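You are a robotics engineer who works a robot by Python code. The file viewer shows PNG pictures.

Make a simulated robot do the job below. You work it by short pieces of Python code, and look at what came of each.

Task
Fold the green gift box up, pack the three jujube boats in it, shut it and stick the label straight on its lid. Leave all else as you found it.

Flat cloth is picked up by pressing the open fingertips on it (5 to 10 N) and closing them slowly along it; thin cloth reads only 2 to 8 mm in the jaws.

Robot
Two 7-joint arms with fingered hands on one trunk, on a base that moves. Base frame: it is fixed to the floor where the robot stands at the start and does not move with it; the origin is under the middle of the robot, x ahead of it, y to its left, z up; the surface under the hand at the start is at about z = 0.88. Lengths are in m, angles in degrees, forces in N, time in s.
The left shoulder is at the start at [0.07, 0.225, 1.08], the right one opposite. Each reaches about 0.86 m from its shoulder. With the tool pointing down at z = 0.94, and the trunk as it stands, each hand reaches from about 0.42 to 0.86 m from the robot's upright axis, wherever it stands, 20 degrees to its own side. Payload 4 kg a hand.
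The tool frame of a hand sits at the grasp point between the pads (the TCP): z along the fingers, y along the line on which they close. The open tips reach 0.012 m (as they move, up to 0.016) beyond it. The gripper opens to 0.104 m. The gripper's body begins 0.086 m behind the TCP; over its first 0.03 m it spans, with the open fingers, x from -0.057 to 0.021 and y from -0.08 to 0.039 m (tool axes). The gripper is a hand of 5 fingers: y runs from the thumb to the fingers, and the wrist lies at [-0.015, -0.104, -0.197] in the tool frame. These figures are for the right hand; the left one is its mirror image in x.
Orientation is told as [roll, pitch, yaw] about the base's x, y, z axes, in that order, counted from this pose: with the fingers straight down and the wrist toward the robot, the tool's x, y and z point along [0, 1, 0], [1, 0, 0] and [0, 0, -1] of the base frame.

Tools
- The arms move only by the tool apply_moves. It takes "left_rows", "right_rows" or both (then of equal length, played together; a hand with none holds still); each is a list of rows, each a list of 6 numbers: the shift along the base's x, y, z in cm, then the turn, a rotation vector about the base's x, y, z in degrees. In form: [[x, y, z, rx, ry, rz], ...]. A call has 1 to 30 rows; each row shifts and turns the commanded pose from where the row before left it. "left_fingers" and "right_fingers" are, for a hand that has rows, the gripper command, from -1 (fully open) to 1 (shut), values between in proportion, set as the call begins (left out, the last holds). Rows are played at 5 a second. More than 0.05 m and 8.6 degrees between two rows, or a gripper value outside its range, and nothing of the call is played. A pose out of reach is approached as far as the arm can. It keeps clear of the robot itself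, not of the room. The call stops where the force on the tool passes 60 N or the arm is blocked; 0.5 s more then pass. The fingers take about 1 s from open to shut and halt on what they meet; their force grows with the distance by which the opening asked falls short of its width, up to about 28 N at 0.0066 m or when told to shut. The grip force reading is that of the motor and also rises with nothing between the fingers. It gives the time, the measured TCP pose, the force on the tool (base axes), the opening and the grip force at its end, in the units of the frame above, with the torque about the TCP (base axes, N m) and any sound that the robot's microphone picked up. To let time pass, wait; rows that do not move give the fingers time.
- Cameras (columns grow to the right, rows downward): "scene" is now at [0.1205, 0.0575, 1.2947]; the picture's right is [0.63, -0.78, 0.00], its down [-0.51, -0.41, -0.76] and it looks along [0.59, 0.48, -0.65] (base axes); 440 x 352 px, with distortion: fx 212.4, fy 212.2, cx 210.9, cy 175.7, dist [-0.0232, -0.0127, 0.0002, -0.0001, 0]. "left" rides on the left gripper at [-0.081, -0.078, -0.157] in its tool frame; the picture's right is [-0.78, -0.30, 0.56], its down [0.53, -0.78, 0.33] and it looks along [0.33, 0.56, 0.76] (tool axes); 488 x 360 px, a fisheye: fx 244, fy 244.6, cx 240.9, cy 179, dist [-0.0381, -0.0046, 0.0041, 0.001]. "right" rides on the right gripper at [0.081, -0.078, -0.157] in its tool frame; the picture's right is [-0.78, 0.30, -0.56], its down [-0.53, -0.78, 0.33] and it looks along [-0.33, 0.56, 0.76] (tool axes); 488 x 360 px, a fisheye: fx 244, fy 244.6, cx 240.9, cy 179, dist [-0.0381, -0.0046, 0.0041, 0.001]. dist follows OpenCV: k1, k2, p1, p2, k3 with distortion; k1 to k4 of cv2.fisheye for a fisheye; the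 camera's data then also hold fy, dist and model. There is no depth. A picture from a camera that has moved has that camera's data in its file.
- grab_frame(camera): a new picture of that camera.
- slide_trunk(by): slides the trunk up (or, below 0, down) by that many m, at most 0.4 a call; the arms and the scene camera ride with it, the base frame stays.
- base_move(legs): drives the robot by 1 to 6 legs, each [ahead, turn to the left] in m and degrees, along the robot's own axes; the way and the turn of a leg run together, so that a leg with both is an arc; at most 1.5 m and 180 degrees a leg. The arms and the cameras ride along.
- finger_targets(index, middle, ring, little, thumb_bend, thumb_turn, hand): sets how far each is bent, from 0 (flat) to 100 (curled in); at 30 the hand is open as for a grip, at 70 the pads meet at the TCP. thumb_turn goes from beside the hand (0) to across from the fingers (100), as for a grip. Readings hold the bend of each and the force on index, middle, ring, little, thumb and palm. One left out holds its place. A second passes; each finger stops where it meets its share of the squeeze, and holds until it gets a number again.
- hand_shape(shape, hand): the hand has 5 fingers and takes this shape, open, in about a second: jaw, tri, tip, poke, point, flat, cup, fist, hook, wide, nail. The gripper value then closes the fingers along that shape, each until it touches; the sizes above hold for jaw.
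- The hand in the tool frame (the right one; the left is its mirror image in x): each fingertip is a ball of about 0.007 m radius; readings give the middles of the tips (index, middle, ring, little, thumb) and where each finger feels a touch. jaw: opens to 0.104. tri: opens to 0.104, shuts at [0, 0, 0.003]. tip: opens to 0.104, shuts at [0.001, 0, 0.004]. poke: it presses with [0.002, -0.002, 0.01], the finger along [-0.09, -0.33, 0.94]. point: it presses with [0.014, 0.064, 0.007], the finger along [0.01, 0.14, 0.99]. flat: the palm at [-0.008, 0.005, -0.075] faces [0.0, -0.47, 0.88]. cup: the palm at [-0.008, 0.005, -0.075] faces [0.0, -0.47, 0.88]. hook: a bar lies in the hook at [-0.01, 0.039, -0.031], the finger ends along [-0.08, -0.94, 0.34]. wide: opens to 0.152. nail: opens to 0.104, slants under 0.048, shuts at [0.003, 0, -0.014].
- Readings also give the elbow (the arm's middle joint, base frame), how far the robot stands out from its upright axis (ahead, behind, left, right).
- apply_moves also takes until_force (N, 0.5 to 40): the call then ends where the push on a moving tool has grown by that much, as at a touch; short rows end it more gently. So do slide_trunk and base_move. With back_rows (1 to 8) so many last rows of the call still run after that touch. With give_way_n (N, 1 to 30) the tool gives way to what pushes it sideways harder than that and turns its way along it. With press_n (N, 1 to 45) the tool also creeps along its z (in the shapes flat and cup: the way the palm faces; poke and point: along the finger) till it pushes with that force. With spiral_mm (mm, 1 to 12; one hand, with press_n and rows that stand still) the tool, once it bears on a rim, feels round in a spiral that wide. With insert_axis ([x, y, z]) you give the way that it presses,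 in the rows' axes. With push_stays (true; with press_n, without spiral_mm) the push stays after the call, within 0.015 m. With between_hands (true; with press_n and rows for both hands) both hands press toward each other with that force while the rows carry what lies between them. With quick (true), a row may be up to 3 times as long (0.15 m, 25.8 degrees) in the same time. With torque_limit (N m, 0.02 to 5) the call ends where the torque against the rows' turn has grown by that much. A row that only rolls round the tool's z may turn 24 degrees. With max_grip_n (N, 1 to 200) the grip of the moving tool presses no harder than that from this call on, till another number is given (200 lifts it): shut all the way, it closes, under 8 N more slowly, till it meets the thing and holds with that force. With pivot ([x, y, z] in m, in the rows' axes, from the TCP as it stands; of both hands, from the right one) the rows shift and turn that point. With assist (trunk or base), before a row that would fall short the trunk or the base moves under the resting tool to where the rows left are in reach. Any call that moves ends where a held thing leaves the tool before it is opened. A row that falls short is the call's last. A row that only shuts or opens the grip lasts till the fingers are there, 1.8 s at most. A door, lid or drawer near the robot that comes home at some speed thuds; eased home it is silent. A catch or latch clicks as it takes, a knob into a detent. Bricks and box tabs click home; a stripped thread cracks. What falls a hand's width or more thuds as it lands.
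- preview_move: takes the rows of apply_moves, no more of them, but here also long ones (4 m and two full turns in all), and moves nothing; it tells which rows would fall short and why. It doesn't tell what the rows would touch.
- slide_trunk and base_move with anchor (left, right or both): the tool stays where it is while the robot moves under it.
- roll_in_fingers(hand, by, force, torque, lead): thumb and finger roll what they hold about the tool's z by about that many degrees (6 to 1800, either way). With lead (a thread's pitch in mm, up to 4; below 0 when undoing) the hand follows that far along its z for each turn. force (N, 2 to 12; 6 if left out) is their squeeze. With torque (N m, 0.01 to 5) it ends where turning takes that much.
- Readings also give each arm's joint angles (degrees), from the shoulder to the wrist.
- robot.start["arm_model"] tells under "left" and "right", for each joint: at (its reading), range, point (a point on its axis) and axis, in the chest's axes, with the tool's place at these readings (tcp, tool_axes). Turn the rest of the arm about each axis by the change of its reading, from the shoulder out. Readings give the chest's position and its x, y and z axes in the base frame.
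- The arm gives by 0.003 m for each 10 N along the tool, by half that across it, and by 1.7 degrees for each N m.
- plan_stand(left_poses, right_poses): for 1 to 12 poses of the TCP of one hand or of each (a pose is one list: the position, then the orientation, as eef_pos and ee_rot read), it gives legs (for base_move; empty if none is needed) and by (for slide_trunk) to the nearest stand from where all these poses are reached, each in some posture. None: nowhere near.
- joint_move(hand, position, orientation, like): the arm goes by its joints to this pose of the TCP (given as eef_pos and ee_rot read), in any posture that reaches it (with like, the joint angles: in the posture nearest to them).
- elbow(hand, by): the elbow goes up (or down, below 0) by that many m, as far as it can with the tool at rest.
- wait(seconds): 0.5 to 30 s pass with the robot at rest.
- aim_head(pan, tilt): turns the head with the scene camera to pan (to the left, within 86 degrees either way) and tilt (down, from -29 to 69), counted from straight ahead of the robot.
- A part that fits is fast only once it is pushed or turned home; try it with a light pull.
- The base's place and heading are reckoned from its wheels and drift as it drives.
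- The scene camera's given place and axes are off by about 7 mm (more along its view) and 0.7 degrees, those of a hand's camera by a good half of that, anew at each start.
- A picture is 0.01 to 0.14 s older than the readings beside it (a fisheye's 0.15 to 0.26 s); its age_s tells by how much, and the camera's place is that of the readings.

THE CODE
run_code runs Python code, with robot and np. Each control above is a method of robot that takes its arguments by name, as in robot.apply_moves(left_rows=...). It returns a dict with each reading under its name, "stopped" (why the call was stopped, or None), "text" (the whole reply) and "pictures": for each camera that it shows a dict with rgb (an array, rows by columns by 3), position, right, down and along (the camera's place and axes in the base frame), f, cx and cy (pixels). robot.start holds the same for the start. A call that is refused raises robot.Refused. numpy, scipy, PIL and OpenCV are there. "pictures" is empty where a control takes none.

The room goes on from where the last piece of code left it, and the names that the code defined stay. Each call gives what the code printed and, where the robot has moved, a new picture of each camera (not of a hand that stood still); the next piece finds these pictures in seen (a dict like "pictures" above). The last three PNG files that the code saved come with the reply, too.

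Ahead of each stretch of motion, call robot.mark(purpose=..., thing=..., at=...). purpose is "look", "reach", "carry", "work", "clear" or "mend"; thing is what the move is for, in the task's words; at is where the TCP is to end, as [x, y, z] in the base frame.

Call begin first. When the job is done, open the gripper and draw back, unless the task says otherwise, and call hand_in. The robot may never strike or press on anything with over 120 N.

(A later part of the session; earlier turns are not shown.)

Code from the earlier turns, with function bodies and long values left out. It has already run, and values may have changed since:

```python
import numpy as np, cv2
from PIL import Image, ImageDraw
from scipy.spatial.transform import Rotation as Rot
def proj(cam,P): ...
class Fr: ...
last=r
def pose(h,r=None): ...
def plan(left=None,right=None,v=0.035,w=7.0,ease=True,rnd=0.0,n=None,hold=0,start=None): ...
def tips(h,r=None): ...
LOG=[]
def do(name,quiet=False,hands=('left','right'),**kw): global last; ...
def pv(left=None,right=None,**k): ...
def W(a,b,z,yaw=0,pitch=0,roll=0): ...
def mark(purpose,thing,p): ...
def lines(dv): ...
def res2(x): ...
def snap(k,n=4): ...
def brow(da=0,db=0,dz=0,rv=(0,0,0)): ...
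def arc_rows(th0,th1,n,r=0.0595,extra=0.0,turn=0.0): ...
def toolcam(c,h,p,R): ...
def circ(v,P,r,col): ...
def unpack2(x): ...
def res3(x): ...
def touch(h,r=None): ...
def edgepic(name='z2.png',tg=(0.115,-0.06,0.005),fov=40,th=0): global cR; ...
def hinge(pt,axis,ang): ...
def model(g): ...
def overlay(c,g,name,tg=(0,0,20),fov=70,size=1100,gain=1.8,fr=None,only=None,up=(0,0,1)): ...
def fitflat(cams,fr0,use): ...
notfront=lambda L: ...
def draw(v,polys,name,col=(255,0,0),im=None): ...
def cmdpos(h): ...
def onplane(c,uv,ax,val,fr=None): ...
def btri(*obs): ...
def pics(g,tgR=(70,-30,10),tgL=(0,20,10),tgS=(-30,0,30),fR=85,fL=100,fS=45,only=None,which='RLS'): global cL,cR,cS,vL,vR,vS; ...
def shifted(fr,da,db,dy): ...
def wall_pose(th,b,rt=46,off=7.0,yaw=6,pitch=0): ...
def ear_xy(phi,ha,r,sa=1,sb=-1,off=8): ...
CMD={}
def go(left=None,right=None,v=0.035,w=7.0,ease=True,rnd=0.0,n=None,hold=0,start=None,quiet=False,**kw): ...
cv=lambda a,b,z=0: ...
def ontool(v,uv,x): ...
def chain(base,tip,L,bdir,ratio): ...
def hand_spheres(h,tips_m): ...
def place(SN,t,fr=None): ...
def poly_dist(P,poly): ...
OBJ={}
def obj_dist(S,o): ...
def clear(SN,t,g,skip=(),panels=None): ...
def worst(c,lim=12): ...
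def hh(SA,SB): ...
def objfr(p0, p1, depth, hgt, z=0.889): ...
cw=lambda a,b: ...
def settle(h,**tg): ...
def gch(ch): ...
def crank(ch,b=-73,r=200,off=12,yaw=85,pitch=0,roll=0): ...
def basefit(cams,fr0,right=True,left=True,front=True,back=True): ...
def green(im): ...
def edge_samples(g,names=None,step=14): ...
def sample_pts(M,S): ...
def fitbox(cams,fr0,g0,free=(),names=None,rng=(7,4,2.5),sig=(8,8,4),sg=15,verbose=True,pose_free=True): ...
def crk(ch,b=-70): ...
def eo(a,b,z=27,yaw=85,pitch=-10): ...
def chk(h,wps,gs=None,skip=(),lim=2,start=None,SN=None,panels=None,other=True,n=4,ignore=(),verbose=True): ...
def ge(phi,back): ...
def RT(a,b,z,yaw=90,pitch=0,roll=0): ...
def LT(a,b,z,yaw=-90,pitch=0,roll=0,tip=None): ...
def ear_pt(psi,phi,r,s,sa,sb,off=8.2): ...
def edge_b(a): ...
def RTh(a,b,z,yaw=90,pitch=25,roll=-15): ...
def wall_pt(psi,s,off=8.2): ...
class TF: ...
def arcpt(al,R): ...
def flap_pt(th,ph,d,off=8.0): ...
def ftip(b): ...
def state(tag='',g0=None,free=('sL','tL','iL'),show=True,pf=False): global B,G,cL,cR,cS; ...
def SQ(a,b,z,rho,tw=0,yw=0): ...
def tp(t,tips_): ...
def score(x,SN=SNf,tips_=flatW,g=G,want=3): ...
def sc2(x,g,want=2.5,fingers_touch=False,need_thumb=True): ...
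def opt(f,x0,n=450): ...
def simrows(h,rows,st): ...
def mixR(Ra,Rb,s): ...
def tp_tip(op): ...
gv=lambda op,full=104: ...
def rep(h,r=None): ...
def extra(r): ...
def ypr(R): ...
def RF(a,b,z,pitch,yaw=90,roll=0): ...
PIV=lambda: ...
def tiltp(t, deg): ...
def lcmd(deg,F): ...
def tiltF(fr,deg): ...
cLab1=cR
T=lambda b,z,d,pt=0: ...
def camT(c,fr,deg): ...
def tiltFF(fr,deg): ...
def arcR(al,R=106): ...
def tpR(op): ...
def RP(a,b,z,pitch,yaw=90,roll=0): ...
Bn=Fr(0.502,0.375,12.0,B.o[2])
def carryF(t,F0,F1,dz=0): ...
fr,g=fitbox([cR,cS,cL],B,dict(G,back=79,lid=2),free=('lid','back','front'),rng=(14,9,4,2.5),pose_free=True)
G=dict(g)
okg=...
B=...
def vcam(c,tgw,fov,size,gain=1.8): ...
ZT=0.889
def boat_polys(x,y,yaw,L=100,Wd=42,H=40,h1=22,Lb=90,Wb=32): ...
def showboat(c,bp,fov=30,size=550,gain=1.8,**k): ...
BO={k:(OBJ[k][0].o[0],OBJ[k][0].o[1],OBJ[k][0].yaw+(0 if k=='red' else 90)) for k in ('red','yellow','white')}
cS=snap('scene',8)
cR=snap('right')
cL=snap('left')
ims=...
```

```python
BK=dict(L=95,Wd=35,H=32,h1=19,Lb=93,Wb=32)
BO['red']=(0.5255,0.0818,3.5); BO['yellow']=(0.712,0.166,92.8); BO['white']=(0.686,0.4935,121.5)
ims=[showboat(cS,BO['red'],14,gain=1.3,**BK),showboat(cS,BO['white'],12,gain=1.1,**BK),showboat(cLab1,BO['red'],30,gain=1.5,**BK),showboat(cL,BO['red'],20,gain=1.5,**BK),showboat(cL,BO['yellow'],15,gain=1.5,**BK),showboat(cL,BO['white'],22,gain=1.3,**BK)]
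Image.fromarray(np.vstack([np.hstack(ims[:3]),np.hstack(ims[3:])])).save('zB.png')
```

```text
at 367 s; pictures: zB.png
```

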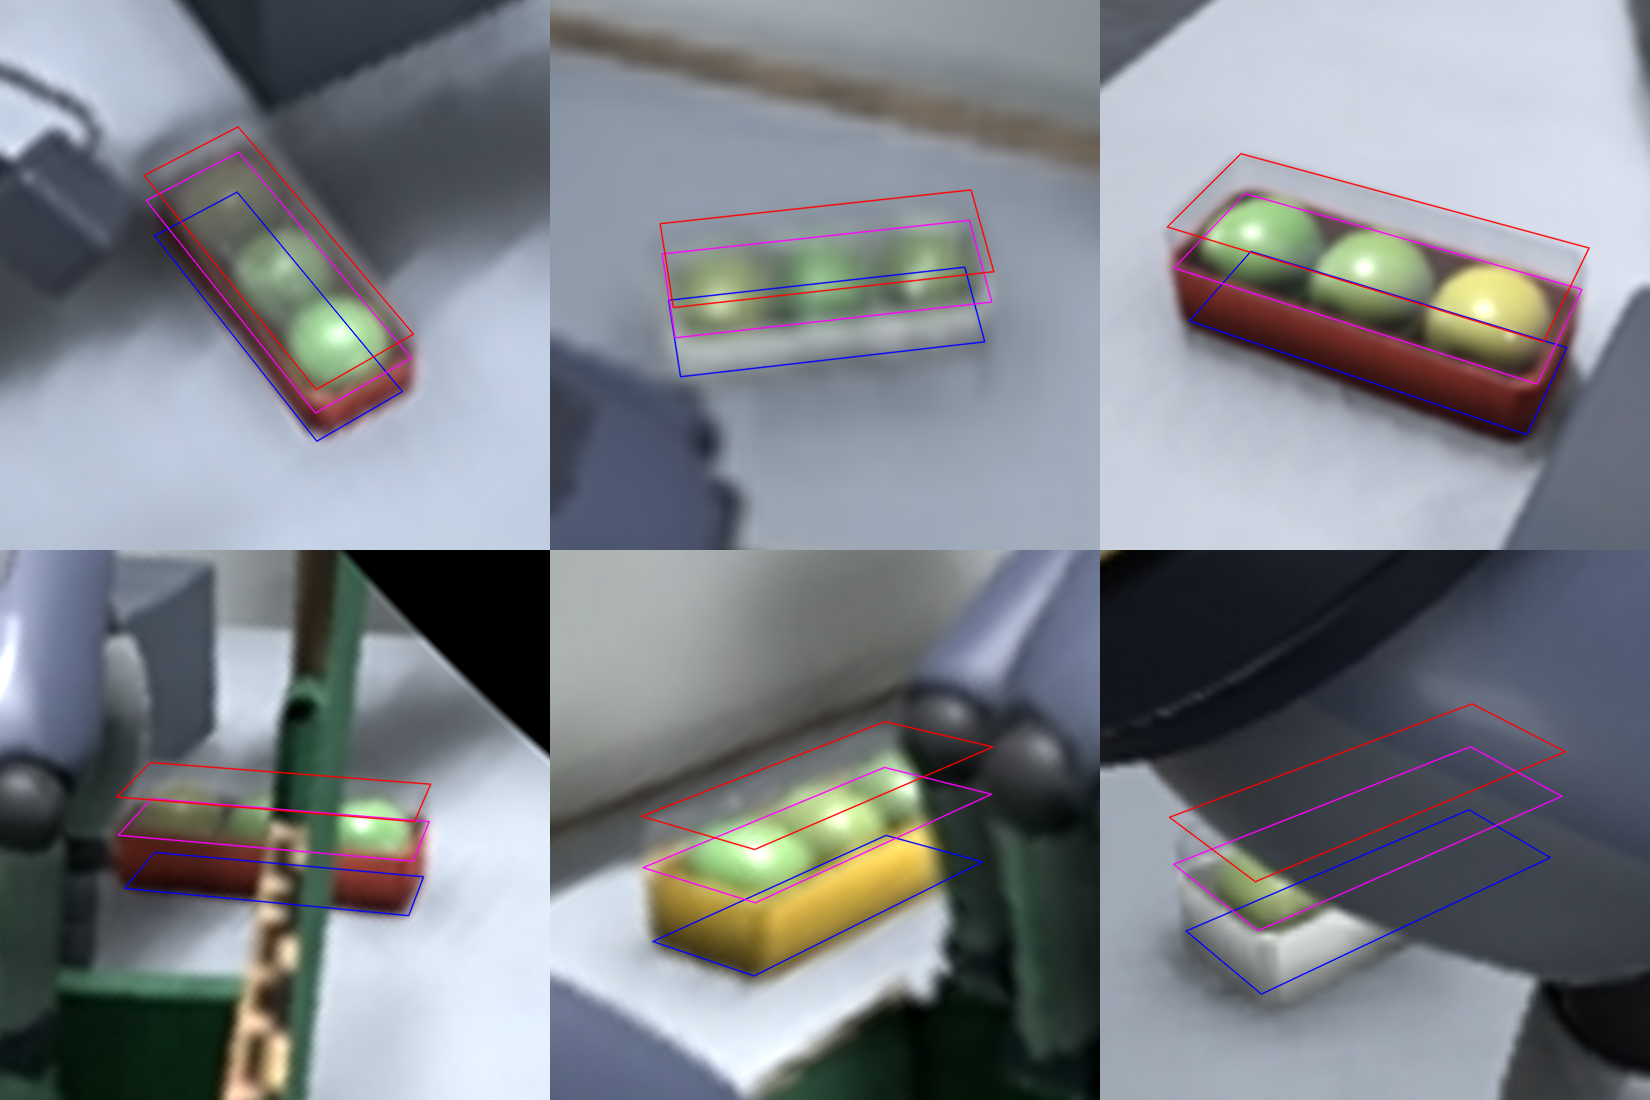

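```python
fr,g=fitbox([cR,cS,cL],B,G,free=('lid','back','front'),rng=(12,7,4,2.5),pose_free=True); B=fr; G=dict(g); print(B.o,B.yaw)
G.update(back=84,lid=2)
def tpJ(op,h='right',shape='jaw'):
    y=op/2000+0.007
    t=np.array([[0.006,y,0.004],[-0.011,y,0.004],[-0.0275,y+0.001,0.0],[-0.042,y+0.001,-0.015],[0,-y-0.001,0.003]])
    if shape=='tri': t=np.array([[0.008,y,0.004],[-0.008,y,0.004],[-0.0253,-0.0072,-0.0556],[-0.036,-0.0078,-0.0615],[0,-y-0.001,0.003]])
    if shape=='tip': t=tpR(op)
    if h=='left': t=t*np.array([-1,1,1])
    return t
print((B.R.T@W(0,0,0,90,0,15)[1]).round(2),(B.R.T@W(0,0,0,-90,0,-15)[1]).round(2))
keys=[k for k in model(G) ]
import itertools
for shape in ('jaw','tri','tip'):
    SN=hand_spheres('right',tpJ(42,'right',shape))
    for b in (0,-46,-52):
        res=[]
        for a,pt,ro in itertools.product((-20,-14,-8,-2),(0,6,12),(10,15,20,25)):
            c=clear(SN,W(a,b,27,90,pt,ro),G,(),None); c={k:v for k,v in c.items() if k in keys or k=='shelf'}
            k=min(c,key=lambda k:c[k][0]); res.append((round(c[k][0],1),a,pt,ro,k,c[k][1]))
        res.sort(reverse=True); print(shape,b,res[:3])
```

```text
edges 258 med 0.84 shift [ 1.7  2.  -0.3] sd [0.2 0.2 0.1 0.3 0.2 1. ] {'lid': 3.3, 'back': 81.9, 'front': 87.5}
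[0.50327185 0.37735973 0.8917    ] 11.655945507853978
[[-0.97  0.   -0.26]
 [ 0.    1.    0.  ]
 [ 0.26  0.   -0.97]] [[ 0.97  0.   -0.26]
 [ 0.   -1.   -0.  ]
 [-0.26  0.   -0.97]]
jaw 0 [(3.5, -14, 0, 20, 'front', 'little1'), (3.5, -20, 0, 25, 'front', 'little1'), (2.2, -14, 6, 20, 'front', 'little1')]
jaw -46 [(7.1, -20, 6, 20, 'base', 'ring3'), (5.8, -14, 6, 15, 'flap', 'cam'), (4.3, -20, 12, 20, 'base', 'ring3')]
jaw -52 [(4.3, -20, 12, 20, 'base', 'ring3'), (1.6, -8, 6, 15, 'front', 'little1'), (1.6, -8, 6, 10, 'tR', 'thumb2')]
tri 0 [(6.4, -14, 0, 20, 'flap', 'cam'), (6.0, -20, 0, 25, 'front', 'little1'), (5.5, -14, 6, 20, 'front', 'little1')]
tri -46 [(7.5, -20, 6, 20, 'tR', 'thumb2'), (5.8, -14, 6, 15, 'flap', 'cam'), (5.5, -8, 6, 15, 'front', 'little1')]
tri -52 [(4.5, -20, 12, 20, 'tR', 'thumb2'), (3.9, -14, 12, 20, 'front', 'little1'), (2.6, -20, 12, 25, 'front', 'little1')]
tip 0 [(6.4, -14, 0, 20, 'flap', 'cam'), (6.0, -20, 0, 25, 'front', 'little1'), (5.5, -14, 6, 20, 'front', 'little1')]
tip -46 [(7.8, -20, 6, 20, 'tR', 'thumb2'), (5.8, -14, 6, 15, 'flap', 'cam'), (5.5, -8, 6, 15, 'front', 'little1')]
tip -52 [(4.8, -20, 12, 20, 'tR', 'thumb2'), (3.9, -14, 12, 20, 'front', 'little1'), (2.6, -20, 12, 25, 'front', 'little1')]
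at 367 s; pictures: none, as the robot has not moved
```

```python
BF={'red':Fr(0.5255,0.0818,3.5,ZT),'yellow':Fr(0.712,0.166,2.8-90,ZT),'white':Fr(0.684,0.4925,121.5,ZT)}
for k in BF: OBJ[k]=(BF[k],np.array([48.,18.,16.]))
def slotF(a,b): o=B.w(np.array([a,b,0])/1000); return Fr(o[0],o[1],B.yaw,B.o[2])
def grip(F,h,da=-11,z=24,pt=4,ro=20,dz=0,db=0):
    s=1 if h=='right' else -1
    return carryF(W(da,db,z+dz,90*s,pt,ro*s),B,F)
GP={'white':dict(h='left',da=-12,pt=5,ro=18),'yellow':dict(h='right',da=-12,pt=0,ro=21),'red':dict(h='right',da=-11,pt=5,ro=17)}
for k,b in (('white',45),('yellow',-12),('yellow',14),('red',-45)):
    h=GP[k]['h']; SN=hand_spheres(h,tpJ(44,h)); out=[]
    for dz in (0,20,40,70):
        c=clear(SN,grip(slotF(-3,b),dz=dz,**GP[k]),G,(),None); out.append({q:(round(v[0],1),v[1]) for q,v in c.items() if v[0]<9 and q not in ('table',)})
    print(k,b,out)
    print('  pick',worst(clear(hand_spheres(h,tpJ(66,h)),grip(BF[k],**GP[k]),G,(),None),30))
def blend(p,q,s,dz=0,dxy=(0,0)): return (p[0]*(1-s)+q[0]*s+np.array([dxy[0],dxy[1],dz])/1000,mixR(p[1],q[1],s))
upL=W(-6,102,84,-90,0,0); upR=W(-6,-100,78,90,0,0)
hovL=grip(BF['white'],dz=52,**GP['white']); hovR=grip(BF['yellow'],dz=52,**GP['yellow'])
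pL=[upL,blend(upL,hovL,0.5,18,(-5,25)),hovL]; pR=[upR,blend(upR,hovR,0.5,10,(-8,-22)),hovR]
chk('left',pL,G,SN=hand_spheres('left',tpJ(46,'left','tip')),n=6,ignore=('otherhand',)); chk('right',pR,G,SN=hand_spheres('right',tpJ(46,'right','tip')),n=6,ignore=('otherhand',))
print(pv(left=pL+[grip(BF['white'],**GP['white'])],right=pR+[grip(BF['yellow'],**GP['yellow'])])['text'][:60])
```

```text
white 45 [{'base': (5.4, 'ring3'), 'front': (4.4, 'little1'), 'tL': (7.2, 'thumb2'), 'iL': (8.0, 'thumb2')}, {'tL': (8.8, 'thumb2')}, {}, {}]
  pick {'table': (5.0, 'ring3'), 'white': (12.5, 'little2')}
yellow -12 [{'base': (6.6, 'ring3'), 'front': (2.3, 'little1')}, {}, {}, {}]
  pick {'table': (7.1, 'ring3'), 'yellow': (11.5, 'little2')}
yellow 14 [{'base': (6.6, 'ring3'), 'front': (2.3, 'little1'), 'flap': (8.4, 'cam')}, {}, {}, {}]
  pick {'table': (7.1, 'ring3'), 'yellow': (11.5, 'little2')}
red -45 [{'base': (5.9, 'ring3'), 'front': (4.4, 'little1'), 'tR': (7.2, 'thumb2'), 'iR': (8.0, 'thumb2')}, {'tR': (8.8, 'thumb2')}, {}, {}]
  pick {'table': (5.4, 'ring3'), 'red': (12.7, 'little2')}
clear {}
NOT CLEAR {'iR': (0.6, 'middle2', 0), 'tR': (1.4, 'middle2', 0), 'sR': (3.1, 'middle2', 0)}
every row is in reach
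left fingertips at the last pose, as now bent (base frame): [[0.698, 0.485, 0.908], [0.679, 0.506, 0.965], [0.668, 0.521, 0.967], [0.661, 0.531, 0.967], [0.681, 0.476, 0.911]]
right fingertips at the last pose, as now bent (base frame): [[0.717, 0.18, 0.911], [0.71, 0.148, 0.966], [0.708, 0.13, 0.965], [0.708, 0.117, 0.966], [0.698, 0.177, 0.91]]
every row is in reach
left fingertips at the last pose, as n
at 367 s; pictures: scene
```

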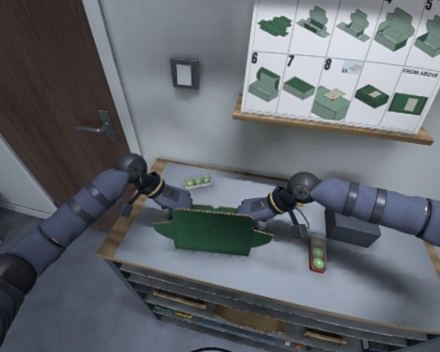

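```python
GP={'white':dict(h='left',da=-14,pt=5,ro=19),'yellow':dict(h='right',da=-15,pt=0,ro=22),'red':dict(h='right',da=-13,pt=5,ro=18)}
hovL=grip(BF['white'],dz=55,**GP['white']); hovR=grip(BF['yellow'],dz=55,**GP['yellow'])
pL=[upL,blend(upL,hovL,0.5,18,(-5,25)),hovL]; pR=[upR,blend(upR,hovR,0.5,10,(-8,-22)),hovR]
mark('clear','green gift box',upR)
r=do('apply_moves',quiet=True,left_rows=[brow(dz=0.5),brow(dz=1.5)],right_rows=[brow(dz=1),brow(dz=2)],left_fingers=gv(36),right_fingers=gv(36),max_grip_n=200)
rep('left'); rep('right')
if max(last['left_finger forces'][0],last['left_finger forces'][4],last['right_finger forces'][0],last['right_finger forces'][4])<1:
    mark('reach','jujube boats',hovR)
    r=go(left=pL,right=pR,v=0.035,w=7.5,quiet=True); rep('left'); rep('right')
    r=do('hand_shape',quiet=True,shape='jaw',hand='left'); r=do('hand_shape',quiet=True,shape='jaw',hand='right')
    cS=snap('scene',6); cR=snap('right',6); cL=snap('left',6)
    bp=lambda k:(BF[k].o[0],BF[k].o[1],BF[k].yaw)
    BK=dict(L=96,Wd=36,H=32,h1=19,Lb=94,Wb=33)
    ims=[showboat(cL,bp('white'),40,size=750,gain=1.5,**BK),showboat(cR,bp('yellow'),40,size=750,gain=1.5,**BK)]
    Image.fromarray(np.hstack(ims)).save('zB.png')
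```

```text
left tcp [-4.5 98.7 42.6] F [ 0.6 -0.1  0.6] gap 0.0267 ff [0.0, 0.0, 0.1, 0.0, 0.0, 0.0] stop None
right tcp [  -6.2 -100.5   29.8] F [-0.  -0.6  3.5] gap 0.0256 ff [0.0, 2.9, 0.0, 0.0, 0.1, 0.0] stop None
left tcp [203.9  64.7  76.7] F [ 0.   0.7 -0.5] gap 0.0389 ff [0.1, 0.0, 0.0, 0.0, 0.0, 0.0] stop None
right tcp [ 165.2 -232.2   77.1] F [ 0.9 -0.4 -0.4] gap 0.0358 ff [0.0, 0.0, 0.0, 0.1, 0.1, 0.0] stop None
at 375 s; pictures: scene, right, left, zB.png
```

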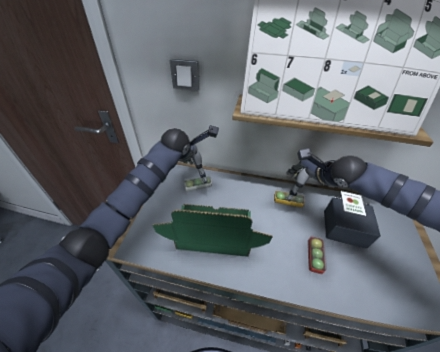

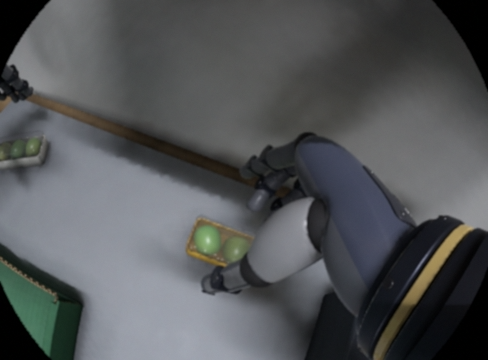

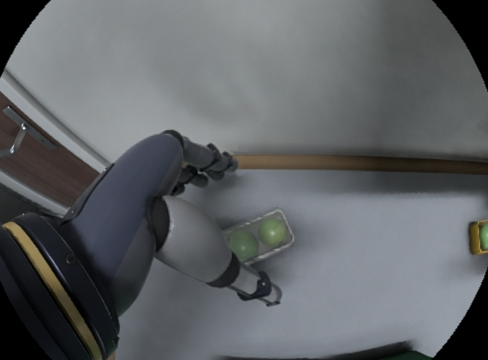

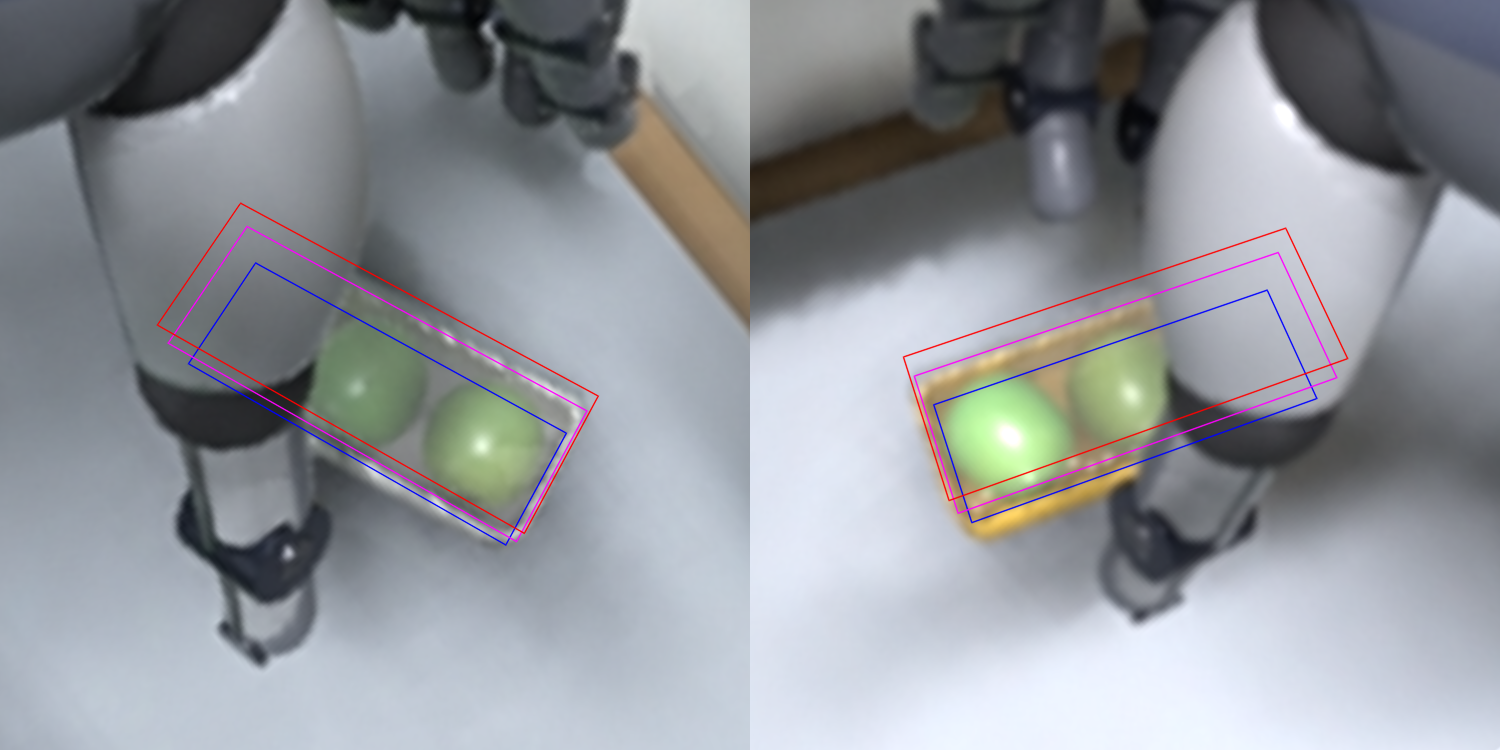

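```python
BF['white']=shifted(BF['white'],0.5,1.8,0); BF['yellow']=shifted(BF['yellow'],-0.7,-2.6,0)
for k in BF: OBJ[k]=(BF[k],np.array([48.,18.,16.]))
print(last['left_fingertips'],last['right_fingertips'])
F0l=np.array(last['left_ft_force']); F0r=np.array(last['right_ft_force'])
gL=grip(BF['white'],**GP['white']); gR=grip(BF['yellow'],**GP['yellow'])
ok=chk('left',[gL],G,SN=hand_spheres('left',tpJ(62,'left')),lim=3) and chk('right',[gR],G,SN=hand_spheres('right',tpJ(62,'right')),lim=3)
if ok:
    mark('reach','jujube boats',gR)
    r=go(left=[gL],right=[gR],n=5,quiet=True,left_fingers=gv(62),right_fingers=gv(62)); rep('left'); rep('right')
    r=do('apply_moves',quiet=True,left_rows=[[0]*6],right_rows=[[0]*6],left_fingers=1.0,right_fingers=1.0,max_grip_n=12)
    rep('left'); rep('right')
    for h,k in (('left','white'),('right','yellow')):
        p,R=pose(h); print(k,np.round([BF[k].l(p+R@np.array(t))*1000 for t in last[h+'_fingertips']],0).tolist())
```

```text
[[-0.0071, 0.0575, 0.0025], [0.0106, 0.0588, 0.0035], [0.0285, 0.0606, -0.0004], [0.0414, 0.054, -0.0169], [-0.0002, -0.0604, 0.0014]] [[0.0052, 0.0571, 0.0029], [-0.012, 0.0564, 0.0038], [-0.0277, 0.0511, 0.0019], [-0.044, 0.0478, -0.014], [0.0001, -0.0589, 0.0019]]
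clear {'table': (4.7, 'ring3', 0), 'white': (10.7, 'little2', 0)}
clear {'table': (6.7, 'ring3', 0), 'yellow': (9.7, 'little2', 0)}
left tcp [204.4  61.3  20.9] F [-0.2  0.4  0.3] gap 0.0614 ff [0.0, 0.1, 0.0, 0.0, 0.1, 0.0] stop None
right tcp [ 159.  -234.4   21.9] F [ 0.8 -0.5  0. ] gap 0.0608 ff [0.0, 0.0, 0.0, 0.0, 0.0, 0.1] stop None
left tcp [204.5  61.1  21.2] F [-0.1 -0.4 -0.5] gap 0.0329 ff [5.5, 3.8, 1.4, 0.3, 11.0, 0.0] stop None
right tcp [ 158.9 -234.7   21.9] F [ 0.1 -0.3 -0.1] gap 0.0313 ff [6.9, 3.3, 1.6, 1.3, 12.8, 0.0] stop None
white [[-23.0, -22.0, 20.0], [-7.0, -22.0, 14.0], [10.0, -21.0, 13.0], [28.0, -20.0, 20.0], [-19.0, 25.0, 24.0]]
yellow [[-21.0, 18.0, 23.0], [-4.0, 18.0, 17.0], [12.0, 19.0, 14.0], [32.0, 17.0, 19.0], [-15.0, -28.0, 22.0]]
at 378 s; pictures: scene, right, left
```

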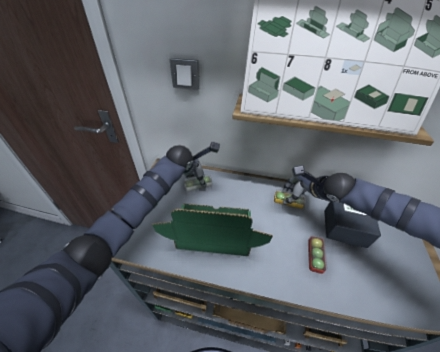

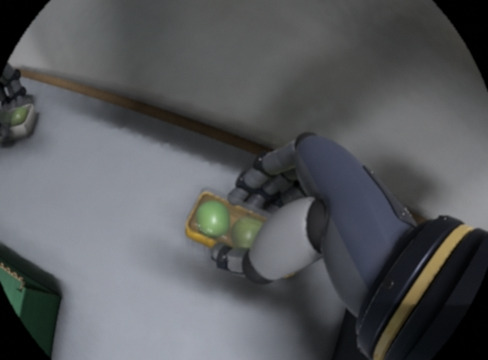

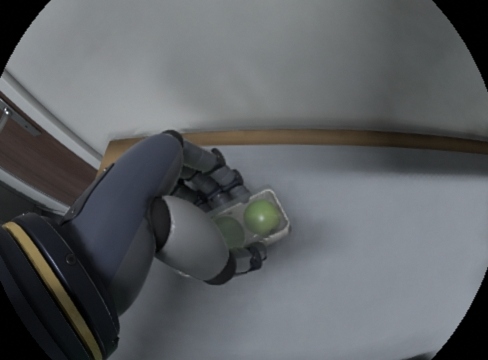

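```python
cS=snap('scene',6); cR=snap('right',6); cL=snap('left',6)
BF['white']=shifted(BF['white'],0,1.5,0); BF['yellow']=shifted(BF['yellow'],0,-4.5,0)
BK=dict(L=96,Wd=35,H=32,h1=19,Lb=94,Wb=33)
ims=[showboat(cL,bp('white'),45,size=750,gain=1.5,**BK),showboat(cR,bp('yellow'),45,size=750,gain=1.5,**BK)]
Image.fromarray(np.hstack(ims)).save('zB.png')
fr,g=fitbox([cR,cS,cL],B,G,free=('lid','back'),rng=(9,4,2.5),pose_free=True)
overlay(cS,g,'zS.png',tg=(0,0,60),fov=45,gain=1.4,size=900,fr=fr)
```

```text
edges 123 med 0.47 shift [ 0.1 -1.3 -0.1] sd [0.3 0.2 0.2 1.2 0.9] {'lid': 0.9, 'back': 83.3}
at 378 s; pictures: zB.png, zS.png
```

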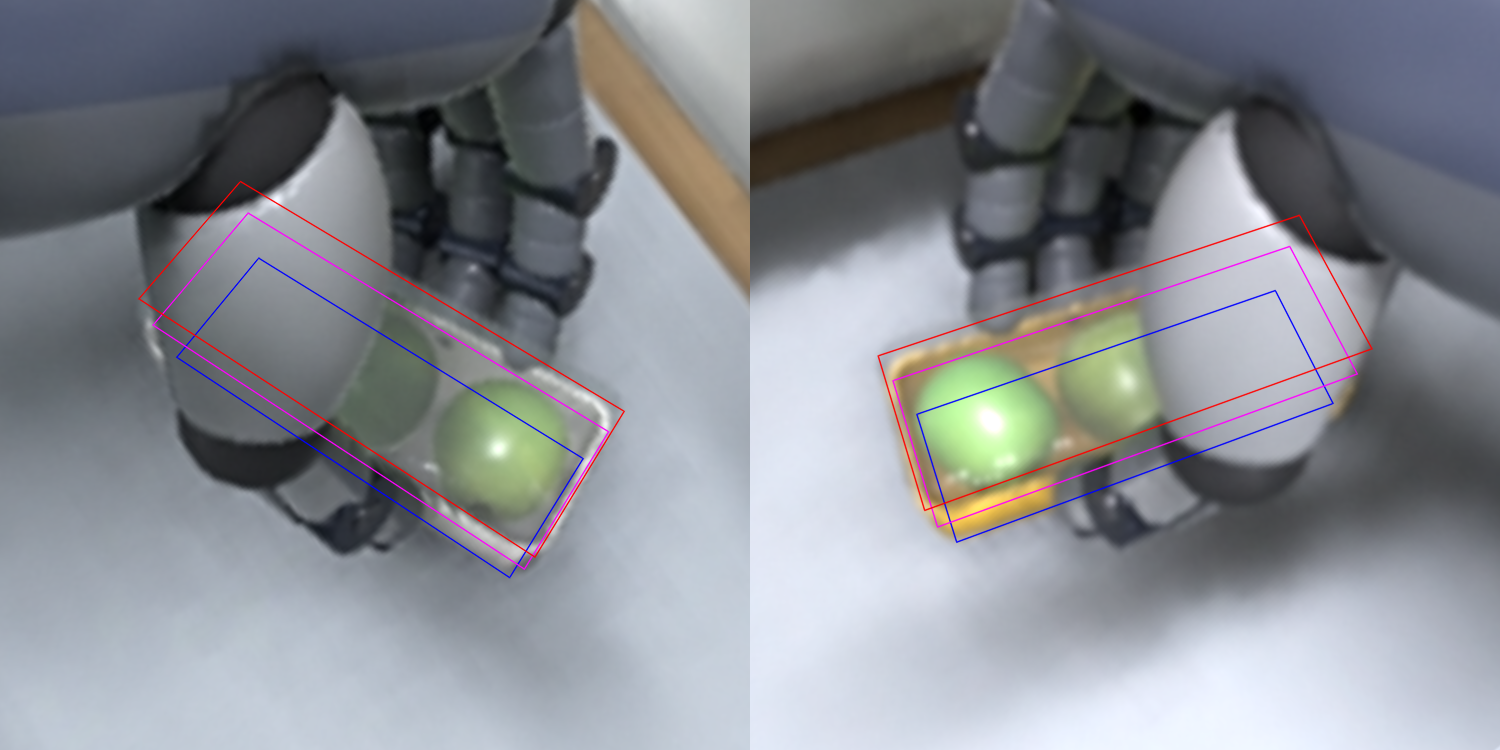

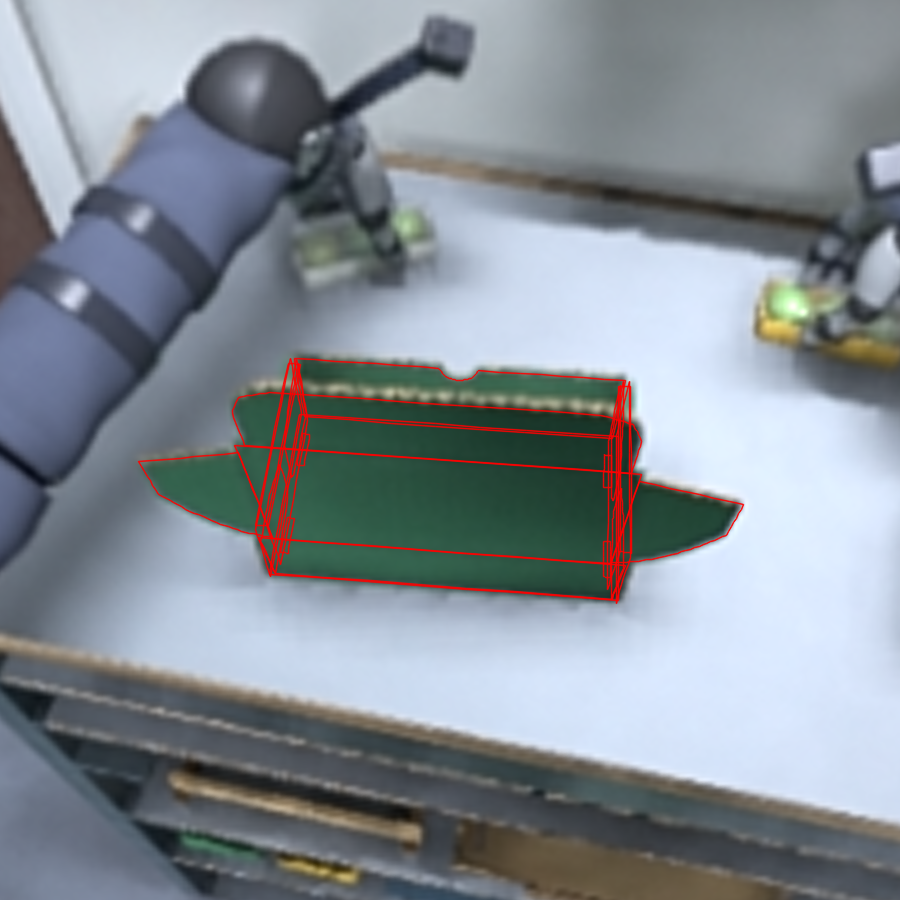

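```python
B=shifted(B,0.1,-0.8,0); G.update(back=83.5,lid=1)
BF['white']=shifted(BF['white'],1,0,0)
HP={'white':pose('left'),'yellow':pose('right')}
def held(k,a,b,dz=0,dyaw=0):
    F=slotF(a,b); F=Fr(F.o[0],F.o[1],F.yaw+dyaw,F.o[2]); return carryF(HP[k],BF[k],F,dz)
up=lambda t,dz:(t[0]+np.array([0,0,dz/1000]),t[1])
SNl=hand_spheres('left',last['left_fingertips']); SNr=hand_spheres('right',last['right_fingertips'])
pL=[up(HP['white'],30),held('white',160,66,72,80),held('white',80,60,76,38),held('white',12,48,74,6),held('white',-3,45,62)]
pR=[up(HP['yellow'],25),held('yellow',115,-228,55,-72),held('yellow',45,-200,68,-35),held('yellow',-3,-160,74,0)]
ok1=chk('left',pL,G,SN=SNl,n=5,ignore=('white','otherhand'),lim=3); ok2=chk('right',pR,G,SN=SNr,n=5,ignore=('yellow','otherhand'),lim=8)
print(worst(clear(SNr,pR[-1],G,(),None),60)); print(hh(place(SNl,pL[-1]),place(SNr,pR[-1])))
for dz in (40,20,0): print(dz,worst(clear(SNl,held('white',-3,45,dz),G,(),None),12))
t=pv(left=pL,right=pR)['text']
if ok1 and ok2 and t.startswith('every'):
    mark('carry','jujube boats',pL[-1])
    r=go(left=pL,right=pR,v=0.03,w=7,hold=2,quiet=True); rep('left'); rep('right')
    print(last.get('left_mean force'),last.get('right_mean force'))
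    cL=snap('left',6); cR=snap('right',6); cS=snap('scene')
    fr,g=fitbox([cR,cS,cL],B,G,free=('lid','back','front'),rng=(7,4,2.5),pose_free=True)
    overlay(cL,g,'zL.png',tg=(0,40,50),fov=80,fr=fr); overlay(cR,g,'zR.png',tg=(0,-20,50),fov=70,fr=fr)
```

```text
clear {}
clear {}
{'shelf': (30.0, 'wrist'), 'wR': (36.0, 'index3'), 'sR': (37.7, 'ring3'), 'tR': (37.8, 'ring3'), 'iR': (40.7, 'middle2'), 'efR': (45.4, 'ring2'), 'ebR': (48.9, 'middle3'), 'lid': (51.5, 'index2'), 'front': (52.8, 'little3'), 'back': (59.6, 'index3')}
(86.1, 'middle1', 'middle1')
40 {}
20 {}
0 {'base': (5.7, 'ring3'), 'front': (7.9, 'little1'), 'table': (8.9, 'ring3'), 'tL': (11.5, 'thumb2'), 'flap': (11.8, 'cam')}
every row is in reach
left fingertips at the last pose, as now bent (base frame): [[0.471, 0.392, 0.973], [0.487, 0.396, 0.968], [0.504, 0.4, 0.966], [0.521, 0.404, 0.973], [0.466, 0.44, 0.977]]
right fingertips at the last pose, as now bent (base frame): [[0.509, 0.239, 0.989], [0.524, 0.242, 0.982], [0.54, 0.245, 0.98], [0.559, 0.247, 0.985], [0.523, 0.194, 0.988]]
left tcp [-20.8  41.3  83.1] F [ 0.3 -0.1 -0.9] gap 0.0325 ff [5.3, 4.1, 1.6, 1.0, 12.2, 0.0] stop None
right tcp [ -15.  -156.8   98.3] F [-0.4 -0.7  0.5] gap 0.0293 ff [6.3, 3.5, 2.1, 0.4, 12.3, 0.0] stop None
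[-0.17, -0.05, -0.52] [0.02, 0.15, -0.41]
edges 218 med 0.74 shift [-0.3  0.   0.3] sd [0.2 0.1 0.1 0.4 0.3 0.8] {'lid': 1.1, 'back': 84.2, 'front': 85.7}
at 383 s; pictures: scene, right, left, zL.png, zR.png
```

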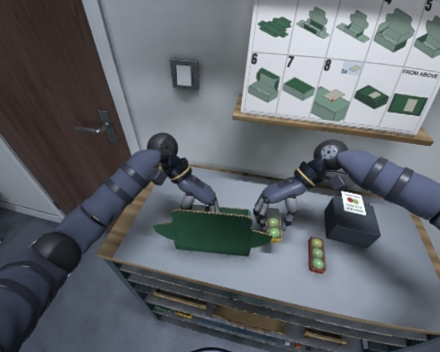

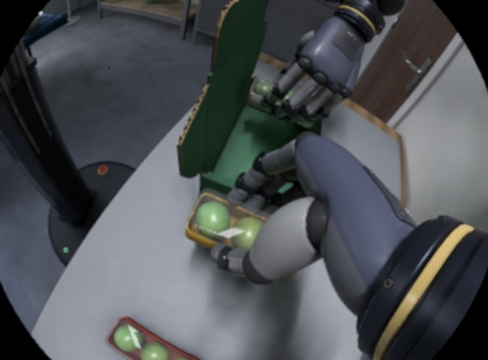

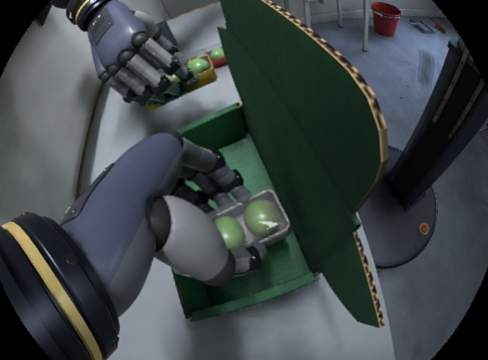

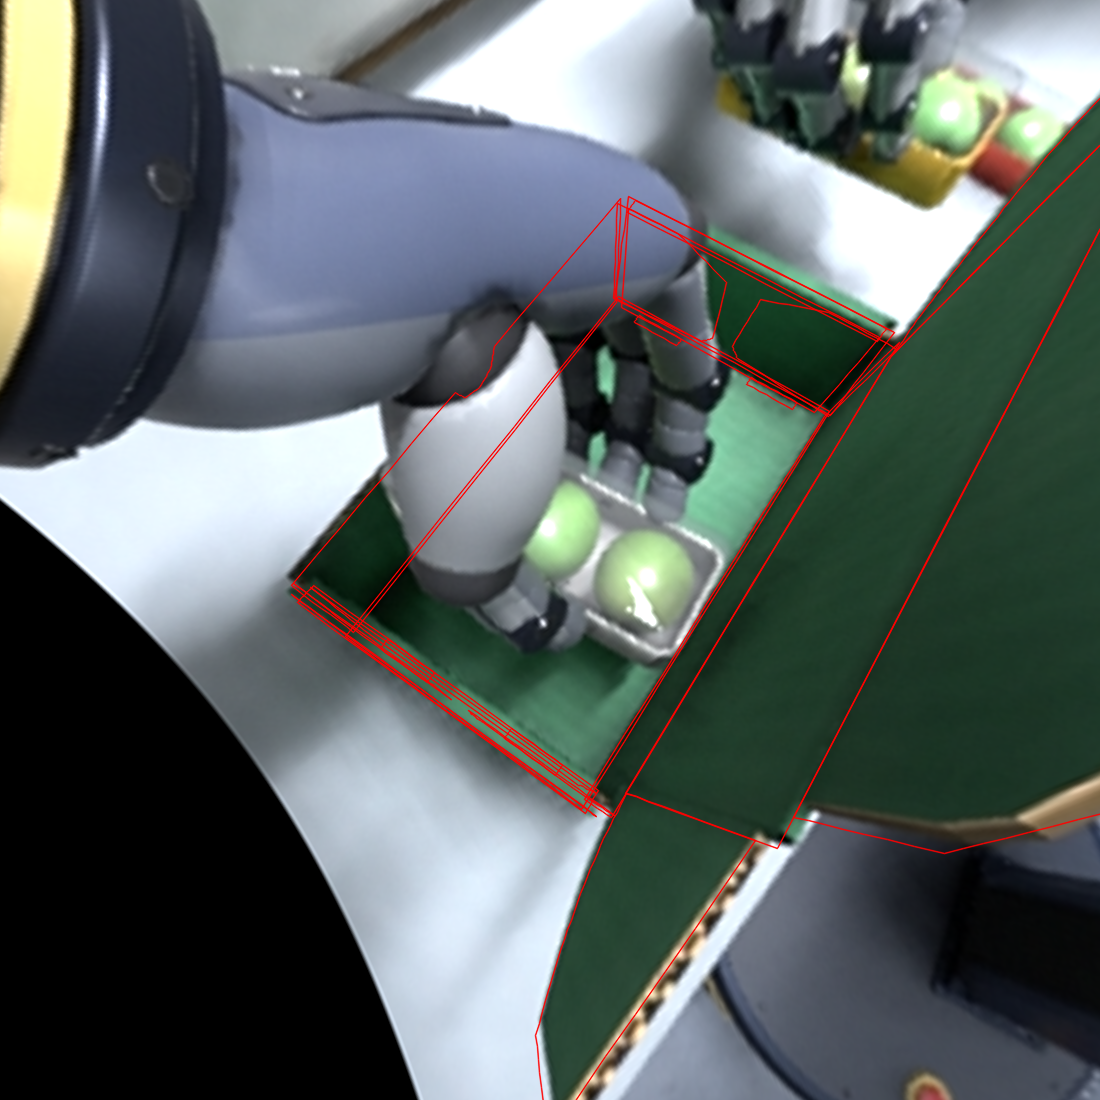

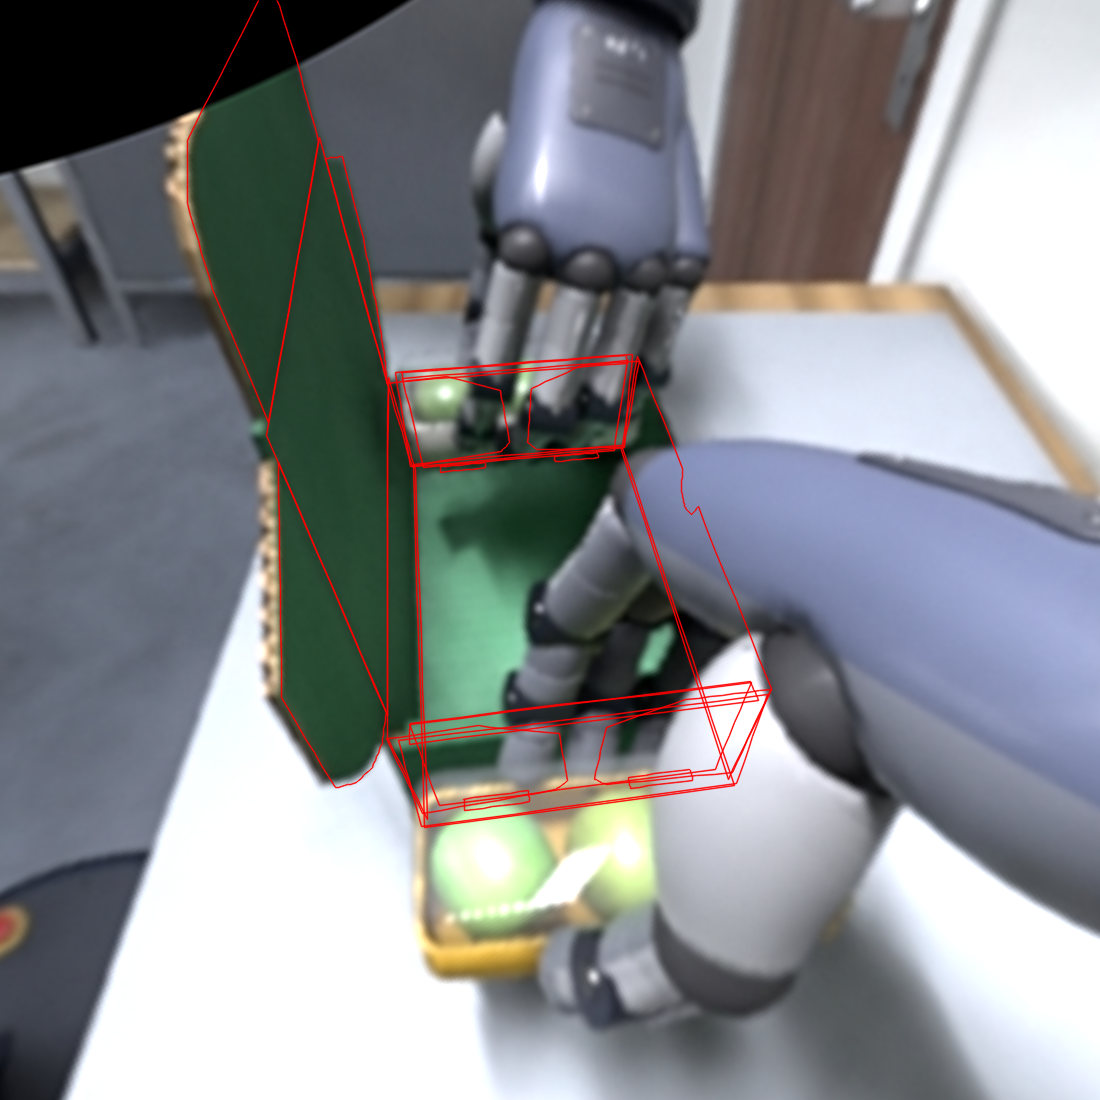

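```python
B=fr; G=dict(g)
mark('carry','white jujube boat',held('white',-3,47,0))
r=go(left=[held('white',-3,47,30),held('white',-3,47,7)],v=0.016,quiet=True); rep('left')
if abs(last['left_ft_force'][2])<2.5:
    r=do('apply_moves',quiet=True,left_rows=[brow(dz=-2.5)]*4,until_force=2); rep('left')
    pw=pose('left'); Fw=BF['white']; Rw=pw[1]@HP['white'][1].T; print('boat at',(B.l(pw[0]+Rw@(Fw.o-HP['white'][0]))*1000).round(1))
```

```text
left tcp [-20.5  45.3  32.4] F [-0.2  0.  -0.3] gap 0.0329 ff [5.3, 4.0, 1.7, 0.8, 12.0, 0.0] stop None
t 385.9 stopped stopped in row 4 (left hand): the force on the tool changed by as much as was asked; the commanded pose now lies on the row's line, as far along as the tool got
L box [-21.   46.   23.6] rpy [-18.6   5.3 -90. ] F [-1.5 -0.1  0.8] gap 0.0332 jaw bend [59.0, 59.0, 60.0, 62.0, 56.0, 100.0] ff [5.7, 4.0, 2.2, 0.5, 12.5, 0.0]
R box [ -15.7 -156.8   98.3] rpy [21.9  0.1 89.6] F [ 0.3 -0.2 -0.4] gap 0.0296 jaw bend [59.0, 60.0, 60.0, 62.0, 56.0, 100.0] ff [6.2, 3.8, 1.4, 1.2, 12.5, 0.1]
  | left_touch: [[-0.0058, 0.0161, 0.0049], [0.0112, 0.0172, 0.004], [0.0271, 0.0161, 0.0004], [0.042, 0.0139, -0.0122], [-0.0009, -0.0214, 0.0018]] | right_touch: [[0.0061, 0.0164, 0.0032], [-0.0105, 0.016, 0.0039], [-0.0278, 0.0151, 0.0], [-0.0423, 0.0149, -0.0114], [0.0007, -0.0213, 0.0023]] | left joints allow a turn about the tool's z of: [110.0, -220.0] | stopped in row 4 (left hand): the force on the tool changed by as much as was asked; the commanded pose now lies on the row's line, as far along as the tool got
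left tcp [-21.   46.   23.6] F [-1.5 -0.1  0.8] gap 0.0332 ff [5.7, 4.0, 2.2, 0.5, 12.5, 0.0] stop stopped in row 4 (left hand): the force on the tool changed by as much as was asked; the commanded pose now lies on the row's line, as far along as the tool got
boat at [-3.7 48.2 -0.2]
at 386 s; pictures: scene, left
```

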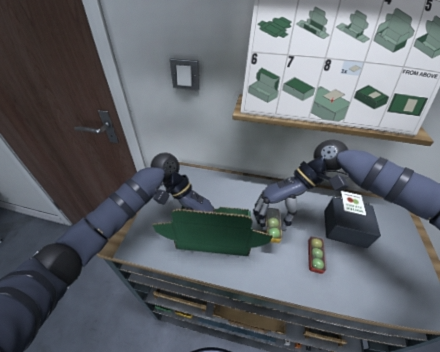

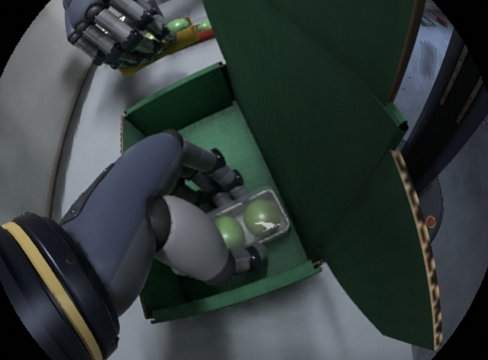

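```python
Fwh=slotF(-3.7,48.2); OBJ['white']=(Fwh,np.array([48.5,17.5,16.]))
def PT(h,a,b,z,dn=15,toe=0,rl=0,tip=None):
    # straight index, its back inward; dn: finger points down by that much; toe: inward; rl: roll about the finger, hand body up
    s=1 if h=='right' else -1
    zt=np.array([1.,0,0]); yt=np.array([0,s,0.]); M=np.c_[np.cross(yt,zt),yt,zt]
    M=Rot.from_euler('y',dn,degrees=True).as_matrix()@Rot.from_euler('z',s*toe,degrees=True).as_matrix()@Rot.from_euler('x',-s*rl,degrees=True).as_matrix()@M
    R=B.R@M; t=np.array([0.014*s,0.063,0.0]) if tip is None else np.array(tip)
    return (B.w(np.array([a,b,z])/1000)-R@t,R)
for h,s in (('left',1),('right',-1)):
    for rl in (0,30):
        P=[PT(h,-52,s*170,133,15,-15,rl),PT(h,-5,s*100,133,15,2,rl),PT(h,62,s*100,78,37,2,rl)]
        print(h,rl,[(B.l(p[0]+p[1]@np.array([0.015*s,-0.104,-0.197]))*1000).round(0).tolist() for p in P],'cam',[(B.l(p[0]+p[1]@np.array([-0.081*s,-0.078,-0.157]))*1000).round(0).tolist() for p in P])
        p0=pose(h); path=[up(p0,80),blend(up(p0,80),P[0],0.5,20)]+P
        print('   ',robot.preview_move(**{h+'_rows':[[float(x) for x in np.r_[(q[0]-p[0])*100,Rot.from_matrix(q[1]@p[1].T).as_rotvec(degrees=True)]] for p,q in zip([p0]+path[:-1],path)]})['text'].split('\n')[:-1])
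print(robot.start['arm_model']['left'] if False else [ (j['range']) for j in (robot.start['arm_model']['left']['joints'] if 'joints' in robot.start['arm_model']['left'] else [])], list(robot.start['arm_model']['left'].keys()))
```

```text
left 0 [[-270.0, 280.0, 221.0], [-182.0, 274.0, 210.0], [-73.0, 274.0, 216.0]] cam [[-251.0, 266.0, 117.0], [-169.0, 246.0, 108.0], [-100.0, 246.0, 116.0]]
    ['left hand would fall short: row 3 (row 3: joint 4 at its end (1 is at the shoulder); short by 0.04 m and 20.0 degrees; another posture of the arm reaches the last pose; with assist the robot looks for a place from which the rows are in reach)']
left 30 [[-240.0, 245.0, 296.0], [-163.0, 237.0, 288.0], [-26.0, 237.0, 280.0]] cam [[-234.0, 280.0, 195.0], [-148.0, 261.0, 184.0], [-51.0, 261.0, 179.0]]
    ['left hand would fall short: row 3 (row 3: joint 4 at its end (1 is at the shoulder); short by 0.03 m and 16.0 degrees; another posture of the arm reaches the last pose; with assist the robot looks for a place from which the rows are in reach)']
right 0 [[-270.0, -280.0, 221.0], [-182.0, -274.0, 210.0], [-73.0, -274.0, 216.0]] cam [[-251.0, -266.0, 117.0], [-169.0, -246.0, 108.0], [-100.0, -246.0, 116.0]]
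    ['right hand would fall short: row 3, 4 (row 3: joint 4 at its end (1 is at the shoulder); short by 0.048 m and 42.0 degrees; another posture of the arm reaches the last pose; with assist the robot looks for a place from which the rows are in reach)']
right 30 [[-240.0, -245.0, 296.0], [-163.0, -237.0, 288.0], [-26.0, -237.0, 280.0]] cam [[-234.0, -280.0, 195.0], [-148.0, -261.0, 184.0], [-51.0, -261.0, 179.0]]
    ['right hand would fall short: row 3, 4 (row 3: joint 4 at its end (1 is at the shoulder); short by 0.028 m and 32.0 degrees; another posture of the arm reaches the last pose; with assist the robot looks for a place from which the rows are in reach)']
[] ['at', 'range', 'point', 'axis', 'slides', 'tcp', 'tool_axes']
at 386 s; pictures: scene
```

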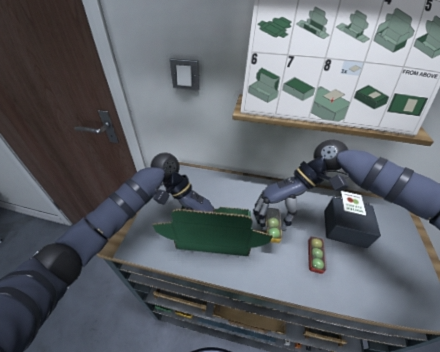

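```python
mark('clear','white jujube boat',W(10,215,135,-90,0,-5))
r=do('apply_moves',quiet=True,left_rows=[[0]*6],left_fingers=gv(43)); rep('left')
SNl=hand_spheres('left',last['left_fingertips'])
p0=pose('left'); pL=[up(p0,35),up(carryF(p0,B,shifted(B,6,10,0)),72),W(0,130,112,-90,2,-17),W(10,215,130,-90,0,-5)]
pR=[held('yellow',-3,-150,74),held('yellow',-3,-100,74),held('yellow',-3,-40,70),held('yellow',-3,-12,60)]
ok1=chk('left',pL,G,SN=SNl,n=5,ignore=('otherhand',),lim=0.5); ok2=chk('right',pR,G,SN=SNr,n=5,ignore=('yellow','otherhand'),lim=3)
rows=plan(pL,pR,0.025,7,True,0,None,0,None)
dmin=min(hh(place(SNl,p),place(SNr,q))[0] for p,q in zip(simrows('left',rows['left_rows'],pose('left')),simrows('right',rows['right_rows'],pose('right'))))
print(len(rows['left_rows']),dmin)
if ok1 and ok2 and dmin>15 and max(last['left_finger forces'])<1:
    mark('carry','yellow jujube boat',pR[-1])
    r=go(left=pL,right=pR,v=0.025,w=7,quiet=True); rep('left'); rep('right')
    cL=snap('left',6); cR=snap('right',6); cS=snap('scene')
    fr,g=fitbox([cR,cS,cL],B,G,free=('lid','back','front'),rng=(7,4,2.5),pose_free=True)
    overlay(cL,g,'zL.png',tg=(0,30,40),fov=60,fr=fr); overlay(cR,g,'zR.png',tg=(0,0,40),fov=70,fr=fr)
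```

```text
left tcp [-20.8  46.1  23.2] F [ 0.9  0.2 -0.8] gap 0.043 ff [0.1, 0.0, 0.0, 0.1, 0.0, 0.0] stop None
clear {'white': (2.9, 'thumb3', 0), 'tL': (4.9, 'thumb2', 0), 'iL': (5.8, 'thumb2', 0), 'ebL': (8.0, 'thumb2', 0), 'sL': (11.2, 'thumb2', 0), 'base': (11.9, 'ring3', 0)}
clear {}
12 46.1
left tcp [  9.7 217.2 130.7] F [ 1.  -0.2 -0.2] gap 0.0432 ff [0.0, 0.0, 0.0, 0.0, 0.0, 0.1] stop None
right tcp [-15.7 -10.1  84.7] F [-0.1  0.7 -0.1] gap 0.0296 ff [6.3, 3.6, 0.8, 1.4, 12.0, 0.0] stop None
edges 238 med 0.77 shift [ 0.1  0.1 -0.3] sd [0.2 0.2 0.1 0.5 0.4 0.4] {'lid': 1.0, 'back': 84.1, 'front': 87.1}
at 390 s; pictures: scene, right, left, zL.png, zR.png
```

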